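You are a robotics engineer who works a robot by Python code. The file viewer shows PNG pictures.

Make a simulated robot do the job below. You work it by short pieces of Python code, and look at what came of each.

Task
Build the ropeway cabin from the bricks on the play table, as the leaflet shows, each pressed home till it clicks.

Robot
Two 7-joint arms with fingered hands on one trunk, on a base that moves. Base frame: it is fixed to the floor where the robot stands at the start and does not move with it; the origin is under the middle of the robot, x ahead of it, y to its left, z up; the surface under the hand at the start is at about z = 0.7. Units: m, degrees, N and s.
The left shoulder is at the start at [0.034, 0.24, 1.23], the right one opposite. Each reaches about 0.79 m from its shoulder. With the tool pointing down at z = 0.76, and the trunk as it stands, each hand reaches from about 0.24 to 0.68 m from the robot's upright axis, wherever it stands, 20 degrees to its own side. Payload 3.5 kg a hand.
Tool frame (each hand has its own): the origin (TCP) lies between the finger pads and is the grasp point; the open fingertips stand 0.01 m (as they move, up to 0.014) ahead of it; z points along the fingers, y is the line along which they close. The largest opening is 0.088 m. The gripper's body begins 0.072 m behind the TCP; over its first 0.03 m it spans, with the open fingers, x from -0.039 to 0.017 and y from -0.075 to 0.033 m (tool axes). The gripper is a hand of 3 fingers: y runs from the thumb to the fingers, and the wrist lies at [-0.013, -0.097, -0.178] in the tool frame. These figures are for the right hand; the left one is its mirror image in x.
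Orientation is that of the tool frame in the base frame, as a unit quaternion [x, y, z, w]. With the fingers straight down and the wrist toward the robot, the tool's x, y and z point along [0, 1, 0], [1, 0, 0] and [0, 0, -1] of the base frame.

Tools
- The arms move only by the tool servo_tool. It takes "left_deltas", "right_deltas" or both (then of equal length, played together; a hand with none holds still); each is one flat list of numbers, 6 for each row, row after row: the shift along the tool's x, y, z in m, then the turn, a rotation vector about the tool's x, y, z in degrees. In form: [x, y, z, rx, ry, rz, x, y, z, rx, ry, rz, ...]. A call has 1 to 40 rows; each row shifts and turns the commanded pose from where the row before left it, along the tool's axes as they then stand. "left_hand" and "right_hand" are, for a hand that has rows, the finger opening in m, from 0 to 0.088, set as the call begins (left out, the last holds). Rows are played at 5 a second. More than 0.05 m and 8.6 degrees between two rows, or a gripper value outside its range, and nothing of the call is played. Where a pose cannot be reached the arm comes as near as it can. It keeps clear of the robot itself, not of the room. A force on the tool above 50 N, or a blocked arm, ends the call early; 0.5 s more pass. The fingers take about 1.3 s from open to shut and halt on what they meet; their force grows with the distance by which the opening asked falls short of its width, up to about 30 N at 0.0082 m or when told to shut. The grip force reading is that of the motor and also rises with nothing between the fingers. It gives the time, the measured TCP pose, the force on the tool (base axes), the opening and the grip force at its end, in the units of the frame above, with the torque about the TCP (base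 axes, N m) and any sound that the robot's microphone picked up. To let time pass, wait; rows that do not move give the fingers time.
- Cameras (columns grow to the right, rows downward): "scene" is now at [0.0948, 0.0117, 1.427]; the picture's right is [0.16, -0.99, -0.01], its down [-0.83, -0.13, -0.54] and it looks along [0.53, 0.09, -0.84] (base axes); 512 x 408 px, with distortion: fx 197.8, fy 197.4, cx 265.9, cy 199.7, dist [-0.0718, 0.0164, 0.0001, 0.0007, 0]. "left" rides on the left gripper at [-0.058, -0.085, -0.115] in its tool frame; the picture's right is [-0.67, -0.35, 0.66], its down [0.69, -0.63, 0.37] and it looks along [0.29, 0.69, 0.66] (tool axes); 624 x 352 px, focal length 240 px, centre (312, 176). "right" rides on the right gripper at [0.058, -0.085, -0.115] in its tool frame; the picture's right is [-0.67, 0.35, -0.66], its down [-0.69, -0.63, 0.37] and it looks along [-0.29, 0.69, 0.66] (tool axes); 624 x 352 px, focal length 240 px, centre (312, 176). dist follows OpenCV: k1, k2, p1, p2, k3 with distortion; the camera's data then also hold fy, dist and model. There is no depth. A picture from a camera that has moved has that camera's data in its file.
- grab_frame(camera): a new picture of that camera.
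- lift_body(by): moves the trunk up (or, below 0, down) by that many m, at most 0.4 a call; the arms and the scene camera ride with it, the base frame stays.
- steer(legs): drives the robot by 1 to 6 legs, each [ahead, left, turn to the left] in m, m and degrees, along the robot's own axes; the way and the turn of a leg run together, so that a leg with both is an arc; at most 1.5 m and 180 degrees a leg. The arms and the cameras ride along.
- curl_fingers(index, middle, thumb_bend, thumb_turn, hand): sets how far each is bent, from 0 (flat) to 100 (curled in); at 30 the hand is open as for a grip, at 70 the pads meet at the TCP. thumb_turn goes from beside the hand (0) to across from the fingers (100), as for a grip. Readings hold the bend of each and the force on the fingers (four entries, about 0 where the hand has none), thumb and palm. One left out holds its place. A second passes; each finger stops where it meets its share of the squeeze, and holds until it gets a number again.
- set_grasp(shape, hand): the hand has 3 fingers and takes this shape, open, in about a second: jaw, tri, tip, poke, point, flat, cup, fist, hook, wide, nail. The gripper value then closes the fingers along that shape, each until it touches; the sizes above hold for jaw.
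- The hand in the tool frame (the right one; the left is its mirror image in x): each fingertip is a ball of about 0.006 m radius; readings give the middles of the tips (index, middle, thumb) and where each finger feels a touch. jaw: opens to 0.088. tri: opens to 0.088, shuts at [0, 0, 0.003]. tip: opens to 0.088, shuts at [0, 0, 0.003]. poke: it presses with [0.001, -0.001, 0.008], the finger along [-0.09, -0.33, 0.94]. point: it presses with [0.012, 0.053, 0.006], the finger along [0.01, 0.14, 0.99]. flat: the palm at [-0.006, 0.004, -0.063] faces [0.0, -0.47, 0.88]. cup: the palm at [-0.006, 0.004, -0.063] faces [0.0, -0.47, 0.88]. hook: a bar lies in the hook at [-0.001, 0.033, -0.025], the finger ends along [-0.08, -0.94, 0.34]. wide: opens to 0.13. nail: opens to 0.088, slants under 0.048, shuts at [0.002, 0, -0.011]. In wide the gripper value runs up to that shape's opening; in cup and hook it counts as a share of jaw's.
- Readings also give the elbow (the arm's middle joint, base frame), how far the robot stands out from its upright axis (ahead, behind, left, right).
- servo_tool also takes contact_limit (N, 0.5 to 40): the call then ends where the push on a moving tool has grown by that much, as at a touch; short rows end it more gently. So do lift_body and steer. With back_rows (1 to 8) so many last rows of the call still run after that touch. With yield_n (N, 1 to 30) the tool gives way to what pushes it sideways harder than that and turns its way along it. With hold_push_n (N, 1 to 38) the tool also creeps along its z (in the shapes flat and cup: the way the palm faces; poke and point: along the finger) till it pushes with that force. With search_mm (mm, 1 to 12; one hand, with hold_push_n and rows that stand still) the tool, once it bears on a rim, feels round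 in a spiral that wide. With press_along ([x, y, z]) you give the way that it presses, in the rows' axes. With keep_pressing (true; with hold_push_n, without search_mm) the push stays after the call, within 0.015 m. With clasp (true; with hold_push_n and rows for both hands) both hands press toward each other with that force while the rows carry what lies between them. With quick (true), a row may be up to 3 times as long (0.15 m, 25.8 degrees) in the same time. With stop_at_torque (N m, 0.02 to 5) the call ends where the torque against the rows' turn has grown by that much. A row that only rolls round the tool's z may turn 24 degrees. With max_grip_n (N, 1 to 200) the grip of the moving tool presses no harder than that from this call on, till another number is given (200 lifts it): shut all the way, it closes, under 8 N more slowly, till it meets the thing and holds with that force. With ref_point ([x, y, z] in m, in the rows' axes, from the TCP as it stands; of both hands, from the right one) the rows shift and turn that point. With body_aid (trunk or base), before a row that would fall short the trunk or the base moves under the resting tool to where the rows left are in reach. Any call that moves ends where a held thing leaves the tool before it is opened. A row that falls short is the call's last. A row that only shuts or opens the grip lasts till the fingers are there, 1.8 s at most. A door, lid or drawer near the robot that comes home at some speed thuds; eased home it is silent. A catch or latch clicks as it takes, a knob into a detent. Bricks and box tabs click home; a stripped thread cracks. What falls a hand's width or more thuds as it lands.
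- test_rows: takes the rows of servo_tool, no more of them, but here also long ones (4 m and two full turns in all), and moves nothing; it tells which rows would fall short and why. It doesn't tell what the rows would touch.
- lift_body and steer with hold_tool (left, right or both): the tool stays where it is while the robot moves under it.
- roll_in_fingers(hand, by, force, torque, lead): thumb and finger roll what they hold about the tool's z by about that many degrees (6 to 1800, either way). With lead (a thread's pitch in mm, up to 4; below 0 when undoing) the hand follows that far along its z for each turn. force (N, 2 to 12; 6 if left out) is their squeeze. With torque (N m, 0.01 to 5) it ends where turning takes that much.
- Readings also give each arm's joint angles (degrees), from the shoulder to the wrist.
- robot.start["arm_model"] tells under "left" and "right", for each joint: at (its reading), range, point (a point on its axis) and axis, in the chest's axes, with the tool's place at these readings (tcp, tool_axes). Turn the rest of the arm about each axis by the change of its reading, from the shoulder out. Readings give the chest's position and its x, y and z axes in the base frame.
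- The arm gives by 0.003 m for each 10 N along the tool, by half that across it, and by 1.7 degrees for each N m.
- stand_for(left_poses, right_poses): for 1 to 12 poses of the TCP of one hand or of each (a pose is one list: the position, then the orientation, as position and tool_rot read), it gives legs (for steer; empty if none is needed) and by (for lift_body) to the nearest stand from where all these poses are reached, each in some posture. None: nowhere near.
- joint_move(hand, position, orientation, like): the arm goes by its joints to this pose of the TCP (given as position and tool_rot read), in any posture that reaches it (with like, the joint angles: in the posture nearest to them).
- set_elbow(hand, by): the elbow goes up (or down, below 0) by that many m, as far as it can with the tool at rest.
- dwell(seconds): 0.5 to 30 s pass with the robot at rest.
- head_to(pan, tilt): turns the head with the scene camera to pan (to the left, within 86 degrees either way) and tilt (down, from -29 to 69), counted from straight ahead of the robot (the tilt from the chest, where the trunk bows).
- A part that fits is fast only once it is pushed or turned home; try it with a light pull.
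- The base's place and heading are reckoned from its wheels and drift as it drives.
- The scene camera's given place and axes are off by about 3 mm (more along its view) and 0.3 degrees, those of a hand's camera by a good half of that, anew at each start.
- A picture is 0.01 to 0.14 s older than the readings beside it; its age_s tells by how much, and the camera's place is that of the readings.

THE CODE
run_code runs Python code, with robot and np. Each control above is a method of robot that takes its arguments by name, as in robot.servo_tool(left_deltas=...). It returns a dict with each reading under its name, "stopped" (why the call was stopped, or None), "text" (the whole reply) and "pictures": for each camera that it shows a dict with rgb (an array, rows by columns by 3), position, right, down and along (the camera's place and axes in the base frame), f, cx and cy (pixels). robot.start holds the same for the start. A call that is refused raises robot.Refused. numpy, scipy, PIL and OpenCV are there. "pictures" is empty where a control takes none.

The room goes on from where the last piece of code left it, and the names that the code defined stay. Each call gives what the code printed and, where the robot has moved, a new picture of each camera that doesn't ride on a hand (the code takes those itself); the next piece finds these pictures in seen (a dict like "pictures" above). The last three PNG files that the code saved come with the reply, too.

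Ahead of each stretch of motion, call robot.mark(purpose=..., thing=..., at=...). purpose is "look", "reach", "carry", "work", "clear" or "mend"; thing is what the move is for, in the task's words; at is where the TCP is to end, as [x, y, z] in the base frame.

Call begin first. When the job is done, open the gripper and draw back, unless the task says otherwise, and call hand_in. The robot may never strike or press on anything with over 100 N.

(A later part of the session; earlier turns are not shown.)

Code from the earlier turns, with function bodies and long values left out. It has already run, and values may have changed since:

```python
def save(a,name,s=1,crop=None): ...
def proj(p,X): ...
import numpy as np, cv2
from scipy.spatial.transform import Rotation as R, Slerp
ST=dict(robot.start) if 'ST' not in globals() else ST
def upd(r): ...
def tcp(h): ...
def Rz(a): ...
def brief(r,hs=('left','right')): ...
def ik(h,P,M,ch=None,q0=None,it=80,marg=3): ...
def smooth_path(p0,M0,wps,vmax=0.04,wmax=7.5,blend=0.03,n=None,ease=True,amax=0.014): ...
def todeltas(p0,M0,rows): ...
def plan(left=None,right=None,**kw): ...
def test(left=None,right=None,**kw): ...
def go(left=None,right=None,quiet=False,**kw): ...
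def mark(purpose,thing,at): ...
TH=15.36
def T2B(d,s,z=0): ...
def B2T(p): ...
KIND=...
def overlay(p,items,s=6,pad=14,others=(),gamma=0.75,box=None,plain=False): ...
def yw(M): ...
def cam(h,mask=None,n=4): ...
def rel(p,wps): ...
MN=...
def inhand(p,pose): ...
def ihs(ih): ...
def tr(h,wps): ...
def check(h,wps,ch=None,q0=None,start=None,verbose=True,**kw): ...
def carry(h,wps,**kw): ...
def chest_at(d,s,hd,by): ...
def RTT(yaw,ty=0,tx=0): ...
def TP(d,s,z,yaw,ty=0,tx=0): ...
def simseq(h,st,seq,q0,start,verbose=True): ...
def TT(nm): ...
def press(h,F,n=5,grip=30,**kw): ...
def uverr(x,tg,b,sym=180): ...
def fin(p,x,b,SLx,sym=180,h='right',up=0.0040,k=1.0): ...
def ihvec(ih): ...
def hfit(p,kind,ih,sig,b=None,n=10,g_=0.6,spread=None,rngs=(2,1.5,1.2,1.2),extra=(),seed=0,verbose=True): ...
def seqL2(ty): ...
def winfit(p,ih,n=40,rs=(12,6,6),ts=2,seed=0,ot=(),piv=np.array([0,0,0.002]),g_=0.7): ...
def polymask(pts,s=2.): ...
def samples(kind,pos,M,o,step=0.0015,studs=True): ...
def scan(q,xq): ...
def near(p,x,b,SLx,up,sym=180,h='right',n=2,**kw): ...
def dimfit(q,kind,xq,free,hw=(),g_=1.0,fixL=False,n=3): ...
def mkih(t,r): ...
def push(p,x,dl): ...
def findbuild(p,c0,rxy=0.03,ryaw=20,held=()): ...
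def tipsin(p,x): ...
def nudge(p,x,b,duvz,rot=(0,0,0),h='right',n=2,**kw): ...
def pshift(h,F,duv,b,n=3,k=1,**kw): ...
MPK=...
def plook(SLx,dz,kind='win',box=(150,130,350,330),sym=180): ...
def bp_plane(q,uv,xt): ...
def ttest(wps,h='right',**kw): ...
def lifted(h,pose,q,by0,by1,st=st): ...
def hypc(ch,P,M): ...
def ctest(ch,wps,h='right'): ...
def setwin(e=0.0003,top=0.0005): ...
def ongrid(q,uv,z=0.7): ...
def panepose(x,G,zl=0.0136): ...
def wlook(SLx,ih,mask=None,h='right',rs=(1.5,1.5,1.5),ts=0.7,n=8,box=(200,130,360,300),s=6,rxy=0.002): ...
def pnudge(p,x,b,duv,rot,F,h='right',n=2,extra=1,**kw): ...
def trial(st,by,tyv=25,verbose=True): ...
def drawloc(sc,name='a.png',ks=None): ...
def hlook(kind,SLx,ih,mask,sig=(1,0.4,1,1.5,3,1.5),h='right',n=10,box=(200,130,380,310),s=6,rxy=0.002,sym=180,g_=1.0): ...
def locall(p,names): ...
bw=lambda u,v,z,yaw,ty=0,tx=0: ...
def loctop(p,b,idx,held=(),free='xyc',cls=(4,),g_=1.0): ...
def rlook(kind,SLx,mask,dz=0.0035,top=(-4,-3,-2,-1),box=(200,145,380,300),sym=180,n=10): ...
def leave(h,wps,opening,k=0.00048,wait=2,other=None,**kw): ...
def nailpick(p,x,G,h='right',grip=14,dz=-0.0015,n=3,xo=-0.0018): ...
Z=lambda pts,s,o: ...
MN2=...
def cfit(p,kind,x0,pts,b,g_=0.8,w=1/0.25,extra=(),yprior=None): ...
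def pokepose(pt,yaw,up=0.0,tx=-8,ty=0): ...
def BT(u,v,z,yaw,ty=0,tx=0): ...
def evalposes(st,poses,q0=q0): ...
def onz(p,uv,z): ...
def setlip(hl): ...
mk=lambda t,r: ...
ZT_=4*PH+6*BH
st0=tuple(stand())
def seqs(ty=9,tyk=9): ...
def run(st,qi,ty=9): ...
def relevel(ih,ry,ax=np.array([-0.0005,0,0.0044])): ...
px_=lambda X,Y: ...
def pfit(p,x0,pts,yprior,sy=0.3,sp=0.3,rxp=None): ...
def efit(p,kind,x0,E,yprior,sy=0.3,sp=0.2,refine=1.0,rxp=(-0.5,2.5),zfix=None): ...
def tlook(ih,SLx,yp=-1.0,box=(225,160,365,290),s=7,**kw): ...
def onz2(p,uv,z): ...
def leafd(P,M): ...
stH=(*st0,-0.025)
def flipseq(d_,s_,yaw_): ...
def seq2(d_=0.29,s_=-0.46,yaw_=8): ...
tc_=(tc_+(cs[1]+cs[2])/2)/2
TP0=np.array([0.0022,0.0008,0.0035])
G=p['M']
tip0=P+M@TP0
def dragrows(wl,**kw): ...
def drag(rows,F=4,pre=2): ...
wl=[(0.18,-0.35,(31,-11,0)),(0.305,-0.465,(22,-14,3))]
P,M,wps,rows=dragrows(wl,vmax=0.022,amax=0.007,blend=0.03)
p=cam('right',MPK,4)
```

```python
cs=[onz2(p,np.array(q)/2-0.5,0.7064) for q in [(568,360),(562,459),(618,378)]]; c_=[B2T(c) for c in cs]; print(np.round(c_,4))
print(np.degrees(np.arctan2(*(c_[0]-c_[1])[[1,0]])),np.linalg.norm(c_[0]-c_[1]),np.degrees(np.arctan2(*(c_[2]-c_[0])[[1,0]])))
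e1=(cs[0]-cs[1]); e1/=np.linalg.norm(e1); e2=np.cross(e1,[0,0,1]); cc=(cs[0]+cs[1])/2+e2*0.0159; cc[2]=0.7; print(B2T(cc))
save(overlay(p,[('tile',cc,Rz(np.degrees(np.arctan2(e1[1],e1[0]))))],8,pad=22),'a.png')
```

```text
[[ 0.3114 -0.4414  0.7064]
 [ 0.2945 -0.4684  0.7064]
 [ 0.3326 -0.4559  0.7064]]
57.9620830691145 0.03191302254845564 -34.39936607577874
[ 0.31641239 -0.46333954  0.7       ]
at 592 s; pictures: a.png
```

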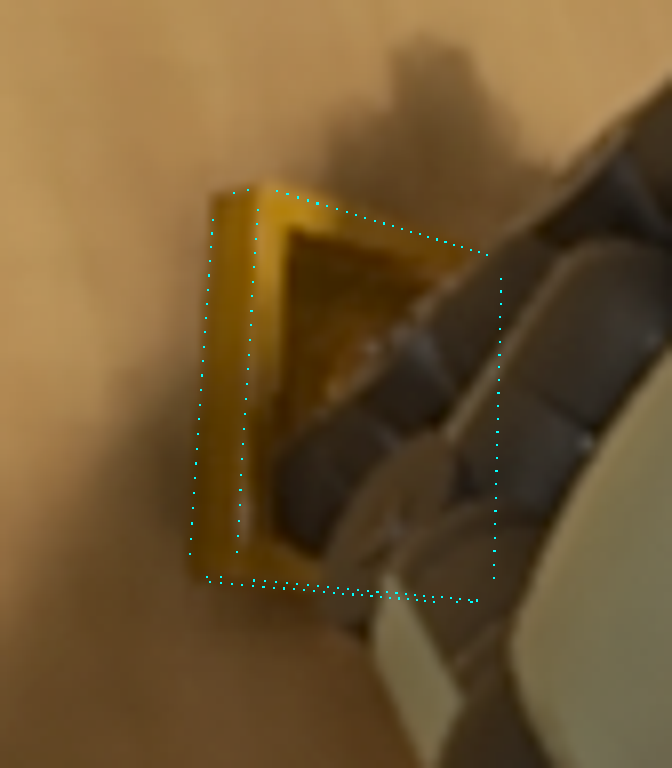

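```python
P,M=tcp('right'); q0=np.array(ST['right_joint angles']); d_,s_=0.316,-0.463
def seq3(y1,yf):
    return [('pick',[TP(d_,s_,0.735,y1,18),TP(d_,s_,0.697,y1,25)]),('f0',[TP(d_,s_,0.722,(y1+yf)/2,0)]),('f50',[TP(d_,s_,0.716,yf,-50)]),('pick2',[TP(d_-0.01,s_+0.02,0.76,yf,0),TP(d_-0.015,s_+0.03,0.697,yf,25)]),('pl',[TP(d_-0.015,s_+0.03,0.75,yf,25),TP(0.39,-0.42,0.87,-5,24),BT(1,0,ZT_+0.014,-90,23.5),BT(1,0,ZT_,-90,23.5)])]
for y1,yf in ((58,40),(58,15),(-32,5)):
  Pu=TP(d_-0.008,s_-0.006,0.755,(22+y1)/2,0)
  qq=ik('right',*Pu,ch=chest_at(*stH),q0=q0)[0]
  for by in (-0.025,-0.11):
    q1=ik('right',*Pu,ch=chest_at(*st0,by),q0=np.array([-20,35,30,100,65,-60,20.]),it=200); print(y1,yf,by,qq.round(),q1[0].round(),B2T(q1[2][3]).round(2))
    simseq('right',(*st0,by),seq3(y1,yf),q1[0],Pu)
```

```text
58 40 -0.025 [-12.  91. -51.  80.  40.  21.  37.] [-24.  43.  28.  80.  96. -58. -35.] [-0.03 -0.53  1.01]
pick   e 0.023 {'leaf': (0.202, 'up'), 'sill': (0.216, 'fore'), 'wall': (0.237, 'wr')} [  17.   52.   55.    4.   85. -100.  -66.] el [ 0.12 -0.43  1.01] reach 0.59
f0     e 0.017 {'leaf': (0.188, 'up'), 'sill': (0.23, 'fore'), 'wall': (0.241, 'wr')} [  10.   20.   77.   68.   70. -105.  -54.] el [ 0.03 -0.38  0.93] reach 0.52
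f50    e 0.000 {'leaf': (0.16, 'fore'), 'sill': (0.27, 'fore'), 'wall': (0.274, 'palm')} [   5.   -8.   73.   91.   50.  -40. -104.] el [-0.08 -0.28  0.9 ] reach 0.45
pick2  e 0.000 {'leaf': (0.16, 'fore'), 'sill': (0.266, 'fore'), 'wall': (0.271, 'palm')} [  15.   30.   84.   43.   70. -110.  -41.] el [ 0.08 -0.39  0.96] reach 0.57
pl     e 0.000 {'leaf': (0.102, 'up'), 'sill': (0.099, 'wr'), 'wall': (0.103, 'palm')} [ 29.  32.  80.  60.  44. -86.   2.] el [ 0.14 -0.35  0.99] reach 0.54
58 40 -0.11 [-12.  91. -51.  80.  40.  21.  37.] [-35.  47.  39.  95. 103. -62. -25.] [-0.04 -0.55  0.98]
pick   e 0.000 {'leaf': (0.23, 'up'), 'sill': (0.216, 'fore'), 'wall': (0.237, 'fore')} [  -6.   57.   22.   45.  139. -101.  -43.] el [ 0.09 -0.5   0.96] reach 0.56
f0     e 0.000 {'leaf': (0.237, 'up'), 'sill': (0.224, 'fore'), 'wall': (0.241, 'wr')} [-30.  50.  33.  86. 111. -62. -40.] el [-0.02 -0.55  0.97] reach 0.47
f50    e 0.000 {'leaf': (0.183, 'fore'), 'sill': (0.27, 'fore'), 'wall': (0.274, 'palm')} [-26.  15.  34. 111.  20. -37. -28.] el [-0.13 -0.45  0.87] reach 0.38
pick2  e 0.000 {'leaf': (0.184, 'fore'), 'sill': (0.266, 'fore'), 'wall': (0.271, 'palm')} [-20.  49.  29.  70. 128. -78. -29.] el [ 0.01 -0.52  0.95] reach 0.51
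pl     e 0.000 {'leaf': (0.17, 'cam'), 'sill': (0.099, 'wr'), 'wall': (0.103, 'palm')} [-21.  77.  21.  74. 104. -42.  33.] el [ 0.1  -0.54  1.06] reach 0.50
58 15 -0.025 [-12.  91. -51.  80.  40.  21.  37.] [-24.  43.  28.  80.  96. -58. -35.] [-0.03 -0.53  1.01]
pick   e 0.023 {'leaf': (0.202, 'up'), 'sill': (0.216, 'fore'), 'wall': (0.237, 'wr')} [  17.   52.   55.    4.   85. -100.  -66.] el [ 0.12 -0.43  1.01] reach 0.59
f0     e 0.018 {'leaf': (0.185, 'up'), 'sill': (0.232, 'fore'), 'wall': (0.241, 'wr')} [ 10.  16.  78.  75.  64. -97. -46.] el [ 0.02 -0.36  0.92] reach 0.50
f50    e 0.000 {'leaf': (0.094, 'fore'), 'sill': (0.28, 'wr'), 'wall': (0.27, 'palm')} [ 17. -12.  77.  90.  -5. -26. -59.] el [-0.05 -0.23  0.91] reach 0.46
pick2  e 0.000 {'leaf': (0.096, 'fore'), 'sill': (0.28, 'wr'), 'wall': (0.276, 'palm')} [  18.   16.   96.   65.   62. -103.  -29.] el [ 0.04 -0.34  0.93] reach 0.53
pl     e 0.000 {'leaf': (0.084, 'up'), 'sill': (0.099, 'wr'), 'wall': (0.103, 'palm')} [ 32.  32.  84.  60.  40. -87.  -0.] el [ 0.14 -0.34  1.  ] reach 0.54
58 15 -0.11 [-12.  91. -51.  80.  40.  21.  37.] [-35.  47.  39.  95. 103. -62. -25.] [-0.04 -0.55  0.98]
pick   e 0.000 {'leaf': (0.23, 'up'), 'sill': (0.216, 'fore'), 'wall': (0.237, 'fore')} [  -6.   57.   22.   45.  139. -101.  -43.] el [ 0.09 -0.5   0.96] reach 0.56
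f0     e 0.000 {'leaf': (0.237, 'up'), 'sill': (0.225, 'fore'), 'wall': (0.241, 'wr')} [-34.  50.  31.  92. 100. -51. -25.] el [-0.03 -0.55  0.98] reach 0.45
f50    e 0.000 {'leaf': (0.119, 'fore'), 'sill': (0.28, 'wr'), 'wall': (0.27, 'palm')} [-21.  22.  23. 111.  -3. -68.  24.] el [-0.08 -0.46  0.87] reach 0.38
pick2  e 0.000 {'leaf': (0.12, 'fore'), 'sill': (0.28, 'wr'), 'wall': (0.276, 'palm')} [-24.  35.  39.  86. 104. -65.  -6.] el [-0.05 -0.51  0.91] reach 0.47
pl     e 0.000 {'leaf': (0.168, 'cam'), 'sill': (0.099, 'wr'), 'wall': (0.103, 'palm')} [-11.  63.  34.  75.  91. -61.  36.] el [ 0.09 -0.52  0.99] reach 0.50
-32 5 -0.025 [-32.  52.  12.  95.  39. -44.  61.] [-22.  28.  33.  96.  45. -60.  31.] [-0.07 -0.49  0.97]
pick   e 0.000 {'leaf': (0.162, 'cam'), 'sill': (0.285, 'wr'), 'wall': (0.274, 'palm')} [-16.  17.  40.  82.  43. -41.  40.] el [-0.08 -0.44  0.93] reach 0.48
f0     e 0.000 {'leaf': (0.157, 'cam'), 'sill': (0.293, 'wr'), 'wall': (0.267, 'palm')} [-16.  23.  34.  90.  33. -60.  38.] el [-0.07 -0.45  0.94] reach 0.46
f50    e 0.000 {'leaf': (0.099, 'fore'), 'sill': (0.293, 'wr'), 'wall': (0.266, 'palm')} [-11.  20.  17.  86. -19. -67.  40.] el [-0.05 -0.42  0.93] reach 0.47
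pick2  e 0.000 {'leaf': (0.101, 'fore'), 'sill': (0.283, 'wr'), 'wall': (0.27, 'palm')} [-19.  32.  28.  71.  96. -47. -13.] el [-0.05 -0.49  0.97] reach 0.51
pl     e 0.000 {'leaf': (0.166, 'cam'), 'sill': (0.099, 'wr'), 'wall': (0.103, 'palm')} [  0.  55.  23.  59.  84. -53.  23.] el [ 0.09 -0.49  1.04] reach 0.54
-32 5 -0.11 [-32.  52.  12.  95.  39. -44.  61.] [-29.  34.  41. 111.  57. -71.  41.] [-0.07 -0.52  0.93]
pick   e 0.000 {'leaf': (0.162, 'cam'), 'sill': (0.285, 'wr'), 'wall': (0.274, 'palm')} [-22.  19.  44. 102.  50. -56.  53.] el [-0.1  -0.46  0.87] reach 0.41
f0     e 0.000 {'leaf': (0.157, 'cam'), 'sill': (0.293, 'wr'), 'wall': (0.267, 'palm')} [-23.  30.  38. 108.  47. -73.  49.] el [-0.07 -0.49  0.9 ] reach 0.39
f50    e 0.000 {'leaf': (0.099, 'fore'), 'sill': (0.293, 'wr'), 'wall': (0.266, 'palm')} [-19.  32.  15. 109.   3. -86.  46.] el [-0.04 -0.48  0.88] reach 0.39
pick2  e 0.000 {'leaf': (0.101, 'fore'), 'sill': (0.283, 'wr'), 'wall': (0.27, 'palm')} [-29.  35.  35.  92.  95. -52.   4.] el [-0.07 -0.52  0.92] reach 0.45
pl     e 0.000 {'leaf': (0.166, 'cam'), 'sill': (0.099, 'wr'), 'wall': (0.103, 'palm')} [-13.  65.  32.  75.  93. -57.  36.] el [ 0.09 -0.52  1.01] reach 0.50
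at 592 s; pictures: none, as the robot has not moved
```

```python
wps=[(P+[0,0,0.018],M),TP(0.304,-0.462,0.757,-8,-2)]
mark('mend','second yellow tile',[float(t) for t in T2B(d_,s_,0.70)])
leave('right',wps,None,wait=0,vmax=0.025,amax=0.012,blend=0.01) if False else go(right=wps,vmax=0.02,amax=0.010,blend=0.01,wmax=8)
r=upd(robot.set_grasp(shape='nail',hand='right')); brief(r,['right'])
r=upd(robot.set_elbow(hand='right',by=-0.095)); brief(r,['right']); print(ST['right_joint angles'],B2T(ST['right_elbow']))
p=cam('right',MN,4); save(p['rgb'],'b.png',2)
G=RTT(-32,24)
wps=[(T2B(d_,s_,0.735)-G@np.array([0,0.006,0]),G)]
check('right',wps); print(test(right=wps)['text'][:50])
```

```text
t 594.4 stopped None {"right joints allow a turn about the tool's z of": [150.0, -40.0], 'stops so far': 3}
  right [ 0.6981 -0.286   0.7555] yaw 7.1 z [ 0.006 -0.032 -0.999] F [-0.7, 0.4, -0.3] M [0.04, 0.0, -0.06] op 0.0 g 0.1 ff [0.0, 0.0, 0.1, 0.0, 0.0, 0.1]
   err mm [-1.9  0.8 -1.5] deg [ 0.14 -0.11 -0.3 ] q [-31.2, 48.2, 13.3, 99.3, 36.1, -53.3, 66.1] n 7
t 595.3 stopped None {'stops so far': 3}
  right [ 0.6982 -0.286   0.7557] yaw 7.2 z [ 0.005 -0.034 -0.999] F [0.1, 0.2, -0.3] M [-0.02, 0.0, 0.0] op 0.0808 g 0.0 ff [0.0, 0.0, 0.0, 0.0, 0.1, 0.0]
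t 596.5 stopped None {'stops so far': 3}
  right [ 0.6978 -0.2855  0.7559] yaw 7.4 z [ 0.004 -0.032 -0.999] F [-0.3, 0.4, -0.2] M [-0.02, -0.02, 0.0] op 0.0862 g 0.1 ff [0.0, 0.0, 0.0, 0.0, 0.0, 0.0]
[-19.4, 22.0, 36.3, 100.1, 39.3, -67.2, 33.9] [-0.0794147  -0.46252605  0.945     ]
check right ikerr 0.0002 {'leaf': (0.148, 'cam'), 'table': (0.085, 'wr'), 'sill': (0.289, 'wr'), 'wall': (0.28, 'palm')} q [-16.  13.  45.  93.  43. -53.  44.] elbow [-0.096 -0.425  0.926]
8 rows: every row is in reach
right fingertips at the last pose, as now bent (base frame): [[0.755, -0.298, 0.733], [0.697, -0.305, 0.767], [0.659, -0.269, 0.734]]
every row is in reach
right fingertips at the last
at 596 s; pictures: scene, b.png
```

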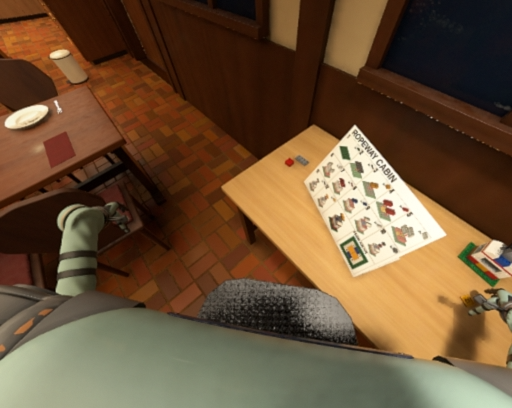

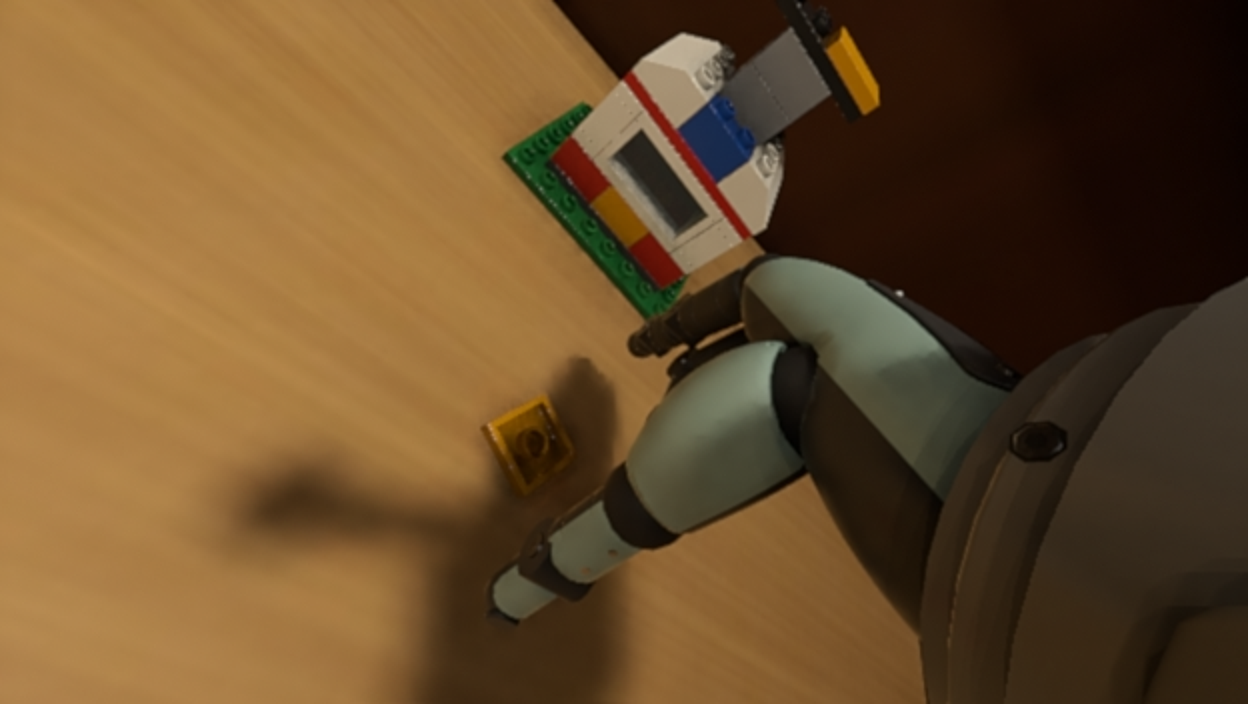

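```python
cs=[onz2(p,np.array(q)/2-0.5,0.7064) for q in [(487,424),(545,395),(575,454),(527,490)]]; c_=np.array([B2T(c) for c in cs]); print(c_.round(4),c_.mean(0))
a0=np.degrees(np.arctan2(*((c_[1]-c_[0])+(c_[2]-c_[3]))[[1,0]])); print(a0)
cc=np.mean(cs,0)*[1,1,0]+[0,0,0.7]
G=RTT(a0,24)
wps=rel(p,[(cc+[0,0,0.036]-G@np.array([0,0.007,0]),G)])
carry('right',wps,right_hand=0.044,vmax=0.02,amax=0.01,wmax=8)
p=cam('right',MN,8)
save(overlay(p,[('tile',cc,Rz(a0+TH))],9,pad=14),'a.png')
```

```text
[[ 0.3121 -0.4436  0.7064]
 [ 0.3387 -0.4605  0.7064]
 [ 0.3235 -0.485   0.7064]
 [ 0.2983 -0.4704  0.7064]] [ 0.31816021 -0.46486644  0.7064    ]
-31.21700510120479
check right ikerr 0.0002 {'leaf': (0.148, 'cam'), 'table': (0.085, 'wr'), 'sill': (0.289, 'wr'), 'wall': (0.28, 'palm')} q [-16.  14.  45.  93.  44. -53.  43.] elbow [-0.095 -0.428  0.927]
t 598.2 stopped None {"right joints allow a turn about the tool's z of": [150.0, -30.0], 'stops so far': 3}
  right [ 0.706  -0.2856  0.7351] yaw -15.8 z [ 0.112  0.394 -0.912] F [0.2, -0.7, -0.6] M [-0.02, -0.01, -0.02] op 0.0436 g 0.0 ff [0.0, 0.0, 0.0, 0.0, 0.0, 0.1]
   err mm [-0.9 -2.8  0.2] deg [ 0.13 -0.05 -0.06] q [-16.7, 14.0, 44.9, 93.0, 44.2, -52.8, 42.8] n 6
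at 598 s; pictures: scene, a.png
```

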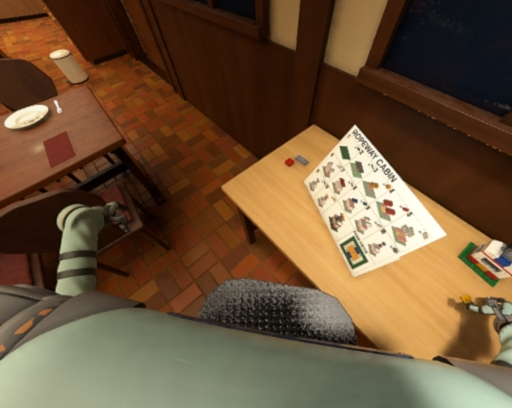

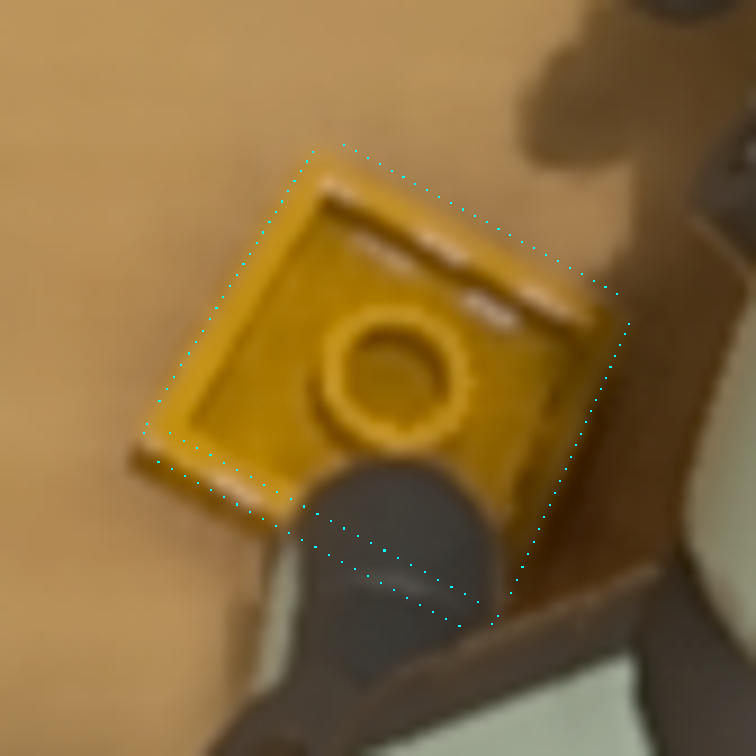

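```python
xk=(cc-Rz(a0+TH)@np.array([0.0011,0,0]),Rz(a0+TH))
nailpick(p,xk,G,grip=10,xo=-0.001,n=5)
p=cam('right',MN2,8); ih0=inhand(p,xk); print(ihs(ih0)); tipsin(p,xk)
save(overlay(p,[('tile',*xk)],9,pad=14),'a.png')
```

```text
t 599.6 stopped None {"right joints allow a turn about the tool's z of": [140.0, -20.0], 'stops so far': 3}
  right [ 0.7166 -0.2836  0.6982] yaw -15.7 z [ 0.112  0.392 -0.913] F [0.1, 0.8, 0.7] M [0.0, 0.05, -0.01] op 0.0439 g 0.1 ff [0.1, 0.0, 0.0, 0.1, 0.0, 0.1]
   err mm [1.4 0.7 0.2] deg [ 0.02 -0.15  0.21] q [-13.8, 15.6, 43.3, 82.9, 43.3, -44.6, 37.4] n 5
t 600.3 stopped None {'left_mean force': [0.21, 0.11, -0.29], 'right_mean force': [-0.09, 0.16, 0.32], 'right_touch': [None, None, [-0.0019, -0.0246, -0.0044]], "right joints allow a turn about the tool's z of": [140.0, -20.0], 'stops so far': 3}
  right [ 0.7164 -0.2842  0.6963] yaw -15.7 z [ 0.112  0.392 -0.913] F [0.0, -1.1, 1.8] M [0.04, 0.02, -0.05] op 0.0439 g 0.0 ff [0.0, 0.0, 0.1, 0.1, 1.3, 0.0]
t 602.6 stopped None {'left_mean force': [-0.1, -0.06, -0.11], 'right_mean force': [-0.9, -0.43, 3.5], 'right_touch': [[0.0007, 0.0153, -0.0081], None, [-0.0003, -0.0172, -0.0086]], "right joints allow a turn about the tool's z of": [140.0, -20.0], 'stops so far': 3}
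  right [ 0.716  -0.2844  0.6958] yaw -15.7 z [ 0.112  0.392 -0.913] F [-0.4, -0.5, 4.0] M [-0.02, 0.04, 0.0] op 0.0255 g 9.9 ff [10.0, 0.0, 0.0, 0.0, 11.2, 0.0]
[[0.0025, 0.0181, -0.0096], [-0.0074, -0.0022, -0.0489], [0.0027, -0.0203, -0.0107]] [[0.0007, 0.0153, -0.0081], None, [-0.0003, -0.0172, -0.0086]]
inhand [-1.7 -3.1 -4.2] rot [  0.1 -24.    0.2]
tips [[21.2, 1.7, 6.7], [0.9, -23.4, 38.5], [-17.2, 1.3, 7.7]] touch [[18.4, 0.7, 4.6], None, [-14.1, -0.5, 4.6]]
at 603 s; pictures: scene, a.png
```

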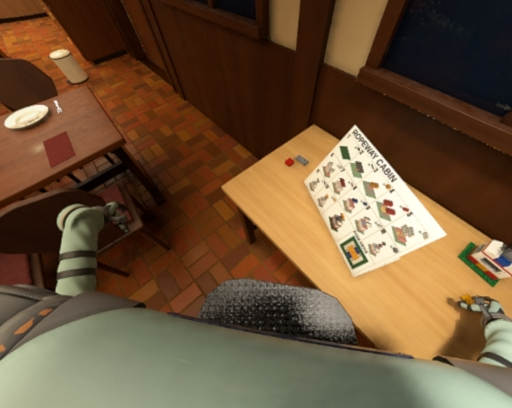

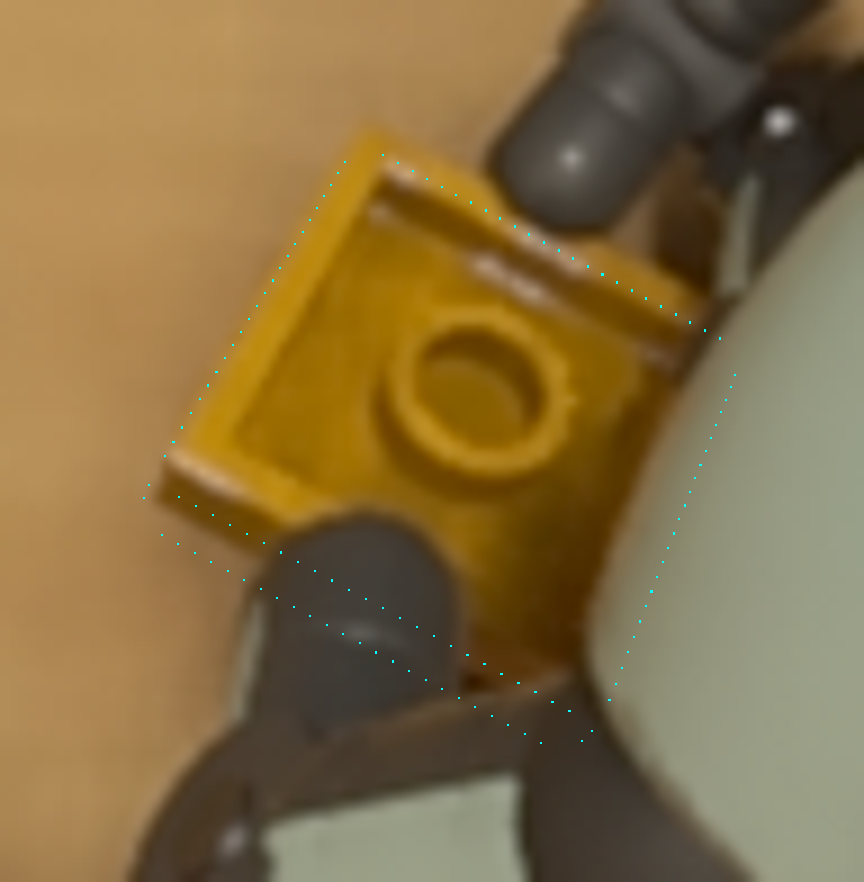

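```python
import inspect
import dis
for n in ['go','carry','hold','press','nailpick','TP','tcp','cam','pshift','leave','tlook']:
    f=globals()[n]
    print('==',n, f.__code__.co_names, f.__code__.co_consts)
print(tcp('right'))
p=cam('right',MN)
save(p['rgb'],'a.png',2)
ps=robot.grab_frame(camera='scene')['pictures']['scene']
save(ps['rgb'],'b.png',2)
print(p.keys())
```

```text
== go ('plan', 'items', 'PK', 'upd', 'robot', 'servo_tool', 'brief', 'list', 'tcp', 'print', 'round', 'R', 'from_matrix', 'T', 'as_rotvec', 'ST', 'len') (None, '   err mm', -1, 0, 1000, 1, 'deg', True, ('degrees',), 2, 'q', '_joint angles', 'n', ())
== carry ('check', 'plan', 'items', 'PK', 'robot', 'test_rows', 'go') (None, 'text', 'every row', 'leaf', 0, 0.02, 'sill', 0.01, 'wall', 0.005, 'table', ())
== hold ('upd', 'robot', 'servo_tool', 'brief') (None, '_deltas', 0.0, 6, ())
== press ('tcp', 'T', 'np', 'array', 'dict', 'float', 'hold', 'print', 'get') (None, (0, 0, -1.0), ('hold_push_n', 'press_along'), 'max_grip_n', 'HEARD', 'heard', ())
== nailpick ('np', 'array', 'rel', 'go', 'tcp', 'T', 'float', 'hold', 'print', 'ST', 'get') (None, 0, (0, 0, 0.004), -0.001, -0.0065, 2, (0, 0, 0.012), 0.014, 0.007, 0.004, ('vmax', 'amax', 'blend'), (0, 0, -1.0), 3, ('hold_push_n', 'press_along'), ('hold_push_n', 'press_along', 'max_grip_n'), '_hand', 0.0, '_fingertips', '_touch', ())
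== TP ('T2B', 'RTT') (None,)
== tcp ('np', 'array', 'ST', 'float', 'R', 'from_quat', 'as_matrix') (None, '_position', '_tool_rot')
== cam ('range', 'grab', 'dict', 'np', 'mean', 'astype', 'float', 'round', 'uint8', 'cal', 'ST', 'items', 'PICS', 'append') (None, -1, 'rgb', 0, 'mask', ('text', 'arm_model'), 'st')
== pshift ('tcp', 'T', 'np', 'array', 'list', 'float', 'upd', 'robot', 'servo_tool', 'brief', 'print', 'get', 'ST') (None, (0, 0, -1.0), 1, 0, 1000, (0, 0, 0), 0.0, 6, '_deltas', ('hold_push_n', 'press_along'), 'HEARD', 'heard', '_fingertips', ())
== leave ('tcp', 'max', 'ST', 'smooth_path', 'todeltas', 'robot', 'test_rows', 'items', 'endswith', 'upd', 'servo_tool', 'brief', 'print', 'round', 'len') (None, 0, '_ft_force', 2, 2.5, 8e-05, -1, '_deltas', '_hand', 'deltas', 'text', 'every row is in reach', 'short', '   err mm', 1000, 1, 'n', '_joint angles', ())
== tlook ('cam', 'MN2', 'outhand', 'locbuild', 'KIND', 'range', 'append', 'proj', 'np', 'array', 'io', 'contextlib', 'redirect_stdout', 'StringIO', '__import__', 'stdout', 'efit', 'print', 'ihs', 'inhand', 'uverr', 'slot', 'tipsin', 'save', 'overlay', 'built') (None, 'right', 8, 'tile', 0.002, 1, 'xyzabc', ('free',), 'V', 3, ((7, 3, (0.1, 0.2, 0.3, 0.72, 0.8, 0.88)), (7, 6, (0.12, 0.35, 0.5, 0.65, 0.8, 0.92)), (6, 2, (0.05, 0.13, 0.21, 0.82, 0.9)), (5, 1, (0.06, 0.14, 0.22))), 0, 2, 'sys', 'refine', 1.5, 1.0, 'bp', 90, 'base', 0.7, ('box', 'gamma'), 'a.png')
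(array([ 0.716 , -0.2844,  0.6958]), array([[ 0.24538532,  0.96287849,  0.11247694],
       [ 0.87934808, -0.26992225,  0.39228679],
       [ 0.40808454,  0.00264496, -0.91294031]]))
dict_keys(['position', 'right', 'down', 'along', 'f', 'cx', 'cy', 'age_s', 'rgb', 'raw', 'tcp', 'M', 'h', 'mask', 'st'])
at 603 s; pictures: a.png, b.png
```

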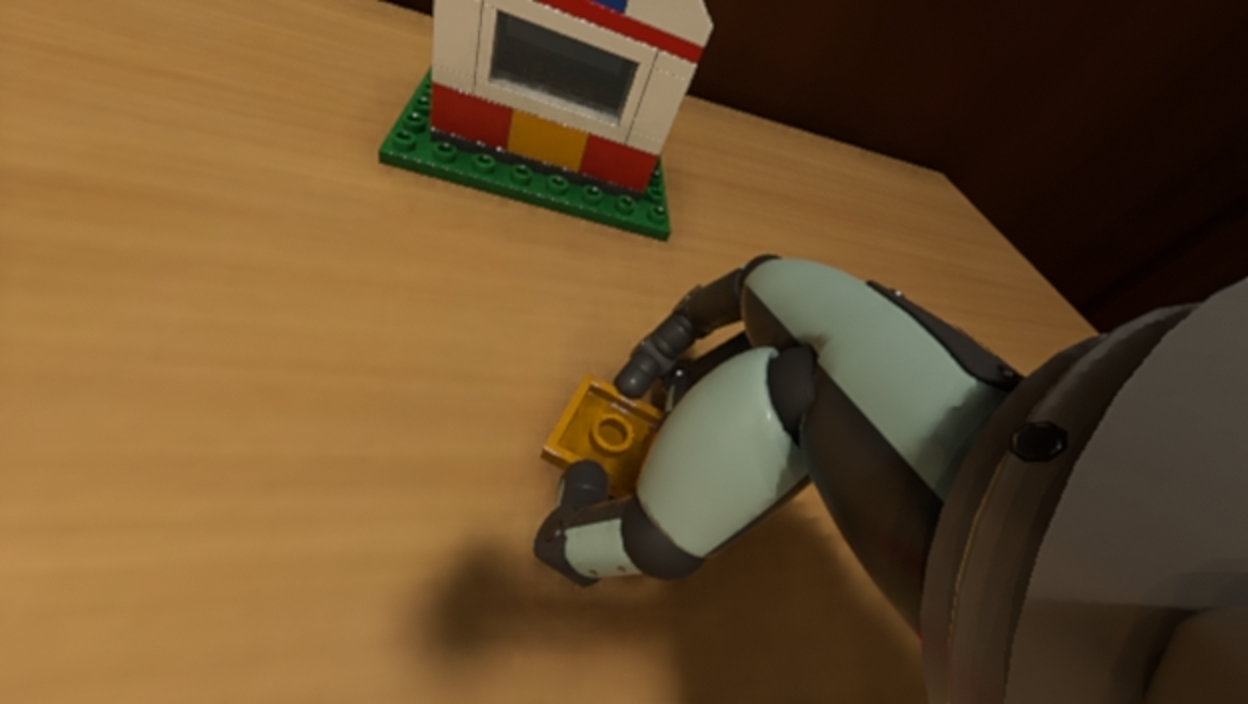

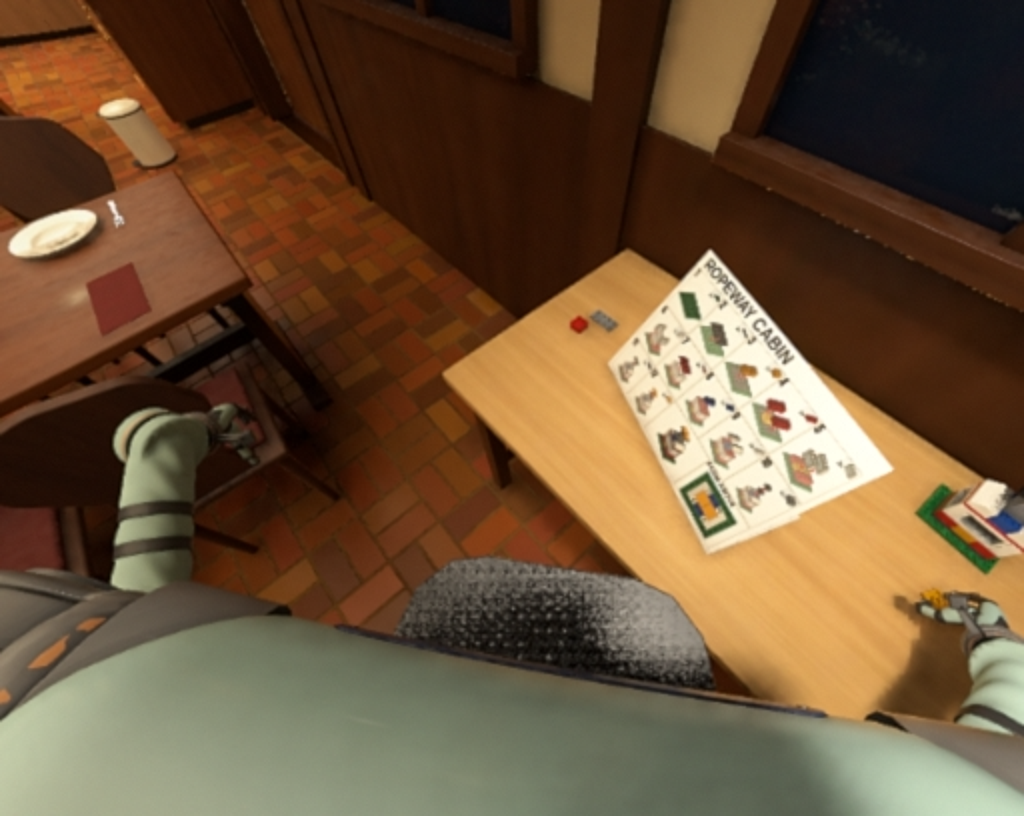

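```python
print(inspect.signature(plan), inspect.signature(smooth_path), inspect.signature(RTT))
P0,M0=tcp('right')
print(B2T(P0), yw(M0))
print({k:v for k,v in ST.items() if k.startswith('right')})
W=[TP(0.3185,-0.4655,0.706,-29,21),TP(0.316,-0.463,0.722,-13,0),TP(0.316,-0.463,0.718,5,-50)]
check('right',W)
print(test(right=W))
```

```text
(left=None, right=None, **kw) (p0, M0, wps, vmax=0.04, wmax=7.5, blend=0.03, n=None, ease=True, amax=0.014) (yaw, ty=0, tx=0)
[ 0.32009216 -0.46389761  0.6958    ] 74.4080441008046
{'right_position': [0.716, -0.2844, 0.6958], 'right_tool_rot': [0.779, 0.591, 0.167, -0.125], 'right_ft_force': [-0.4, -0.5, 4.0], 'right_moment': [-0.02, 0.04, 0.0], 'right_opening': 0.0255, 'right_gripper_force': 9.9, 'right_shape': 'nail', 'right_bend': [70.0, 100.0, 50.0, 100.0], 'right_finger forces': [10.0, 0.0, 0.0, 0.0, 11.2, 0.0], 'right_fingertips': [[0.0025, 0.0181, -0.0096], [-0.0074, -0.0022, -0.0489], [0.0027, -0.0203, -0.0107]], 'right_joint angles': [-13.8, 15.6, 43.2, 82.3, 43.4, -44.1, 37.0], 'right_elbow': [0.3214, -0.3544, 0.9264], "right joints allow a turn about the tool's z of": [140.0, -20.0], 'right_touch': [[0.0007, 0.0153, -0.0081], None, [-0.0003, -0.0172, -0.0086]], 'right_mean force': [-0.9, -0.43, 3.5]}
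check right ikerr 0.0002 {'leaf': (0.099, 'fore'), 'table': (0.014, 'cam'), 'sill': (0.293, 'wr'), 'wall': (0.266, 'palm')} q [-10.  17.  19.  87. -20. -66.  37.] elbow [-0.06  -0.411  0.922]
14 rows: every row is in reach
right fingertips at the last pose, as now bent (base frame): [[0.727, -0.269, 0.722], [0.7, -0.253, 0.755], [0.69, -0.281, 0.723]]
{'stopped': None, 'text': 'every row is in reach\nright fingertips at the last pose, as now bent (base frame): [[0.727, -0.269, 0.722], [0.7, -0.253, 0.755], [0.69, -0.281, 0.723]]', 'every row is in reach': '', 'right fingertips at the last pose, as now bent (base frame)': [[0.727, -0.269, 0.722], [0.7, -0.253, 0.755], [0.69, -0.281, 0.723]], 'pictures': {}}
at 603 s; pictures: scene
```

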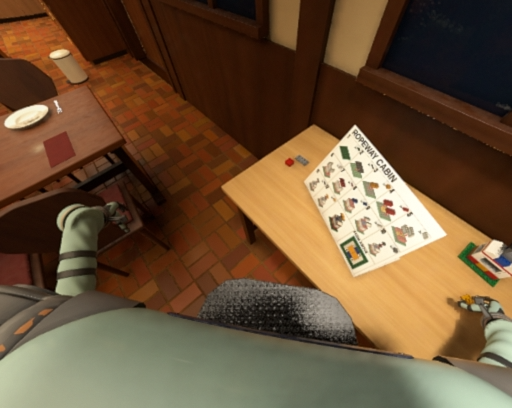

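```python
W=[TP(0.3198,-0.4638,0.705,-29,22),TP(0.317,-0.463,0.722,-13,0),TP(0.316,-0.463,0.719,5,-49)]
mark('mend','yellow tile (lies upside down; turn it over)',W[-1][0])
go(right=W,amax=0.005,wmax=6.5)
print({k:v for k,v in ST.items() if k in('right_finger forces','right_fingertips','right_touch','right_opening')})
p=cam('right',MN)
save(p['rgb'],'a.png',2)
```

```text
t 607.1 stopped None {'right_touch': [[0.001, 0.0141, -0.0094], None, [-0.0013, -0.0178, -0.0041]], "right joints allow a turn about the tool's z of": [100.0, -160.0], 'stops so far': 3}
  right [ 0.7132 -0.2825  0.7185] yaw 19.7 z [ 0.255 -0.71  -0.657] F [0.3, 0.5, 0.4] M [-0.01, -0.01, -0.03] op 0.0246 g 5.0 ff [4.0, 0.0, 0.0, 0.0, 4.2, 0.0]
   err mm [ 1.4  2.1 -0.5] deg [ 0.07 -0.04 -0.64] q [-10.4, 17.3, 19.4, 88.1, -18.8, -66.7, 36.5] n 21
{'right_opening': 0.0246, 'right_finger forces': [4.0, 0.0, 0.0, 0.0, 4.2, 0.0], 'right_fingertips': [[-0.0001, 0.017, -0.0094], [-0.0077, -0.0032, -0.0477], [0.001, -0.0207, -0.0111]], 'right_touch': [[0.001, 0.0141, -0.0094], None, [-0.0013, -0.0178, -0.0041]]}
at 607 s; pictures: scene, a.png
```

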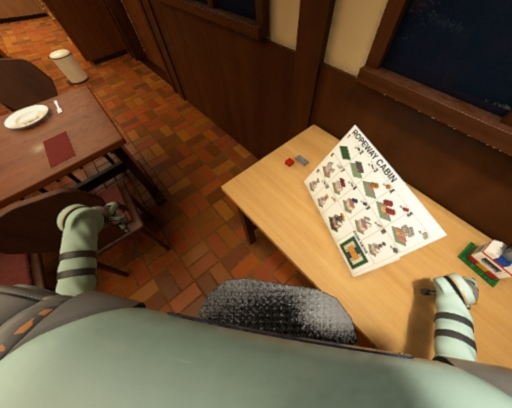

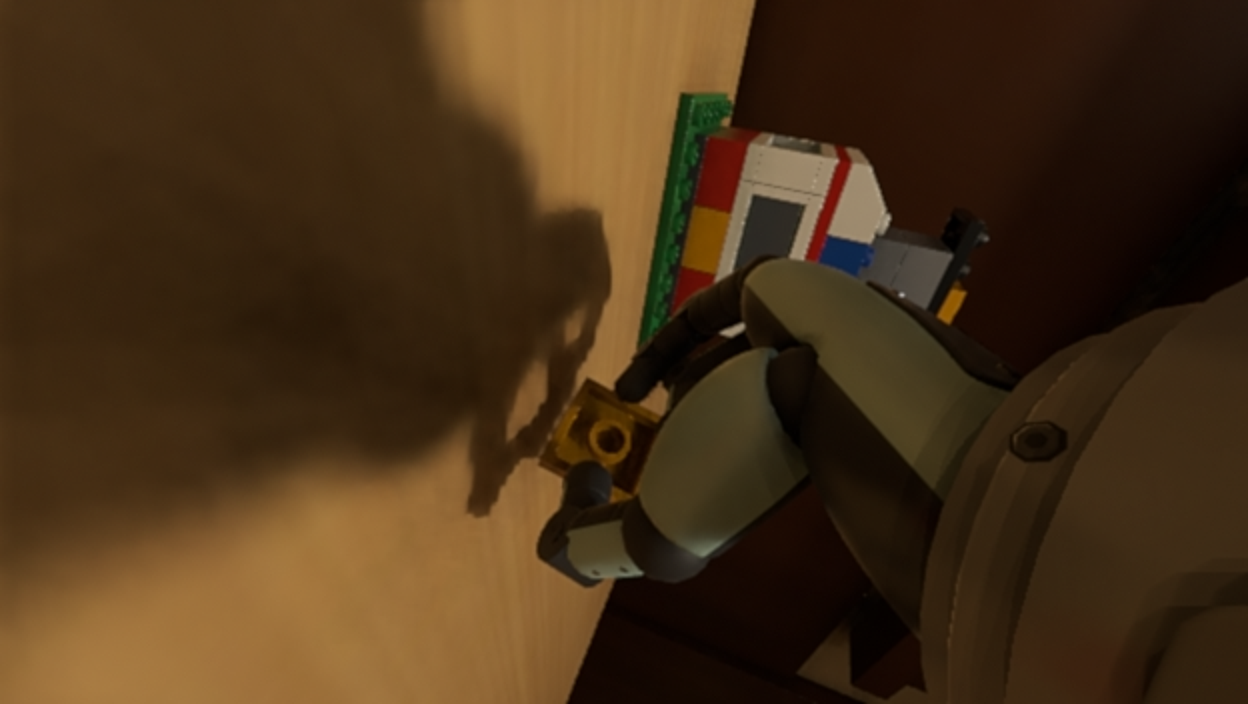

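```python
p=cam('right',MN,8)
img=np.clip((p['rgb']/255.)**0.55*255,0,255).astype(np.uint8)
save(img,'a.png',8,(235,165,365,275))
print(ih0 if 'ih0' in globals() else None)
try: print(ihs(ih0))
except Exception as e: print(e)
print(p['tcp'],p['M'],p['position'])
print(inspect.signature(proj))
print(KIND['tile'].keys() if isinstance(KIND['tile'],dict) else KIND['tile'])
print(KIND['tile']['V'])
```

```text
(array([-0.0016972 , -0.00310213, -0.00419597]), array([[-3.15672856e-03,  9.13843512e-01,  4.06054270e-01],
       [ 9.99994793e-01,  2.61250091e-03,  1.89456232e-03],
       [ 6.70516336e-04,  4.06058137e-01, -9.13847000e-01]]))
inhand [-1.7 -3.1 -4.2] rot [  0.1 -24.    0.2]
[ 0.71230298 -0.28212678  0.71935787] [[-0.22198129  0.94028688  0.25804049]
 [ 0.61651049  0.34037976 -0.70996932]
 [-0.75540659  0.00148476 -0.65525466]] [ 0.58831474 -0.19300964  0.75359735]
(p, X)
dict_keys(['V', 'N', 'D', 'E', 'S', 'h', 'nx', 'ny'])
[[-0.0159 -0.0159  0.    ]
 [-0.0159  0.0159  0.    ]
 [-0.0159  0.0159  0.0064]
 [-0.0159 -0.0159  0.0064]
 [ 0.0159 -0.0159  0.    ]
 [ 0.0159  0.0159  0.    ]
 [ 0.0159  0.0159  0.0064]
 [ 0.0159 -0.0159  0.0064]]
at 607 s; pictures: a.png
```

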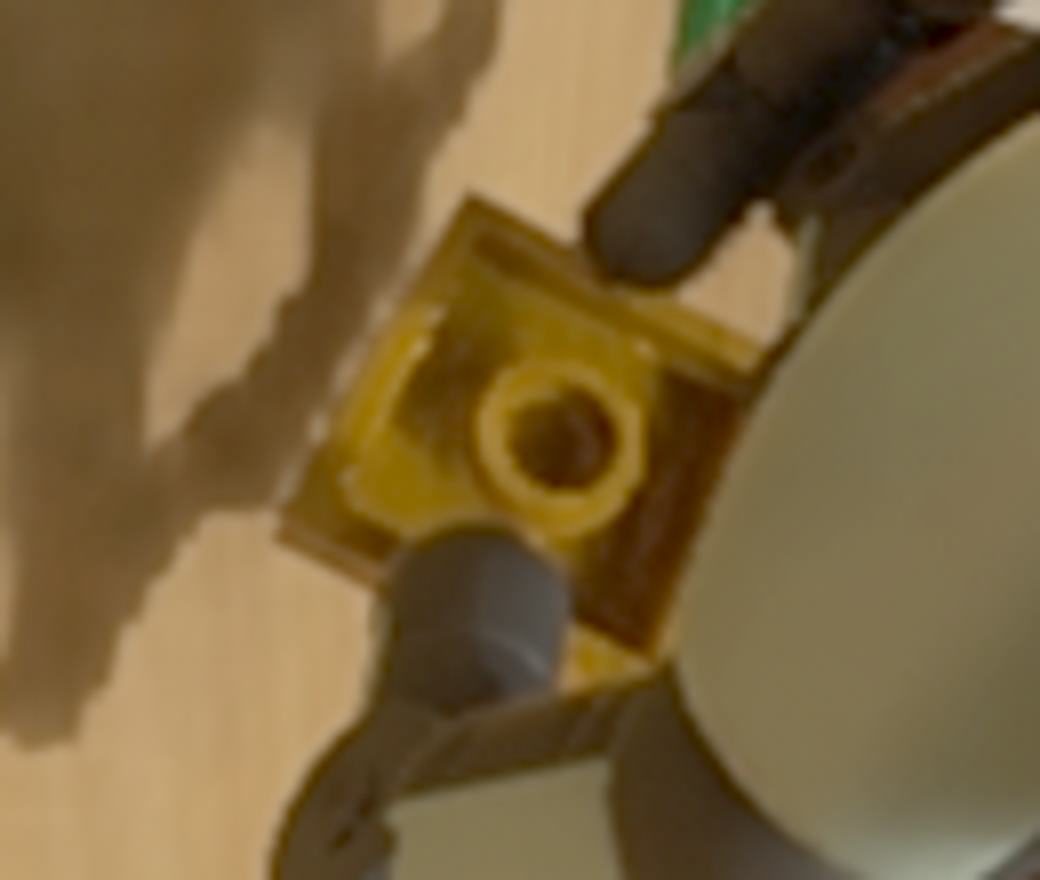

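```python
from scipy.optimize import least_squares
def tpnp(p,obs,x0):
    # tile frame = tool-like axes (x,y as the tool; z toward the smooth side), origin rim centre
    pts=np.array([o[0] for o in obs]);uv=np.array([o[1] for o in obs])
    def pose(v):
        Mi=R.from_rotvec(np.radians(v[3:])).as_matrix()
        return p['tcp']+p['M']@(v[:3]/1000), p['M']@Mi
    def res(v):
        t,M=pose(v)
        return np.r_[(proj(p,t+pts@M.T)-uv).ravel()/0.4,(v-x0)/np.array([3,1,3,4,20,4])]
    s=least_squares(res,x0)
    t,M=pose(s.x)
    print(s.x.round(1),res(s.x).round(1))
    return t,M
c=lambda a,b:((a/8+235-0.5),(b/8+165-0.5))
a=0.0159
t,M=tpnp(p,[((a,a,0),c(470,190)),((a,-a,0),c(275,540)),((-a,-a,0),c(652,660)),((0,0,0),c(562,445))],np.array([0,-1.5,-9,0,-26,0.]))
print('x axis',M[:,0],'tilt',np.degrees(np.arctan2(-M[2,0],-M[2,2])))
for sx in (1,-1):
  for sy in (1,-1):
    for z in (0,0.0064):
        print(sx,sy,z,(t+M@[sx*a,sy*a,z]).round(4))
```

```text
[  0.9  -1.5  -7.9 -13.1 -51.1   0.4] [-0.2  5.2  1.2 -1.7  1.5  4.8 -2.6 -8.5  0.3  0.   0.4 -3.3 -1.3  0.1]
x axis [ 0.15486707 -0.12449388 -0.98005993] tilt 100.82008233258719
1 1 0 [ 0.7246 -0.27    0.7093]
1 1 0.0064 [ 0.7279 -0.2754  0.7105]
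1 -1 0 [ 0.6977 -0.2869  0.7072]
1 -1 0.0064 [ 0.701  -0.2923  0.7084]
-1 1 0 [ 0.7197 -0.2661  0.7405]
-1 1 0.0064 [ 0.723  -0.2714  0.7417]
-1 -1 0 [ 0.6928 -0.2829  0.7384]
-1 -1 0.0064 [ 0.6961 -0.2883  0.7396]
at 607 s; pictures: none, as the robot has not moved
```

```python
import cv2
def drawtile(p,t,M,name='a.png',box=(235,165,365,275),s=8,gam=0.55):
    im=np.clip((p['rgb']/255.)**gam*255,0,255).astype(np.uint8)[box[1]:box[3],box[0]:box[2]]
    im=cv2.resize(im,None,fx=s,fy=s,interpolation=cv2.INTER_CUBIC).copy()
    def q(X):
        u=proj(p,np.array([t+M@np.array(X)]))[0]
        return (int(round((u[0]+0.5-box[0])*s)),int(round((u[1]+0.5-box[1])*s)))
    C=[(a,a),(a,-a),(-a,-a),(-a,a)]
    for i in range(4):
        A,B_=C[i],C[(i+1)%4]
        cv2.line(im,q((*A,0)),q((*B_,0)),(0,255,255),1)
        cv2.line(im,q((*A,0.0064)),q((*B_,0.0064)),(255,0,255),1)
        cv2.line(im,q((*A,0)),q((*A,0.0064)),(0,255,0),1)
    for k in range(24):
        an=k*np.pi/12
        cv2.circle(im,q((0.0065*np.cos(an),0.0065*np.sin(an),0)),1,(0,255,255),-1)
    save(im,name)
Mi=R.from_rotvec(np.radians([0,-26,0])).as_matrix()
drawtile(p,p['tcp']+p['M']@np.array([0.0009,-0.001,-0.010]),p['M']@Mi)
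```

```text
at 607 s; pictures: a.png
```

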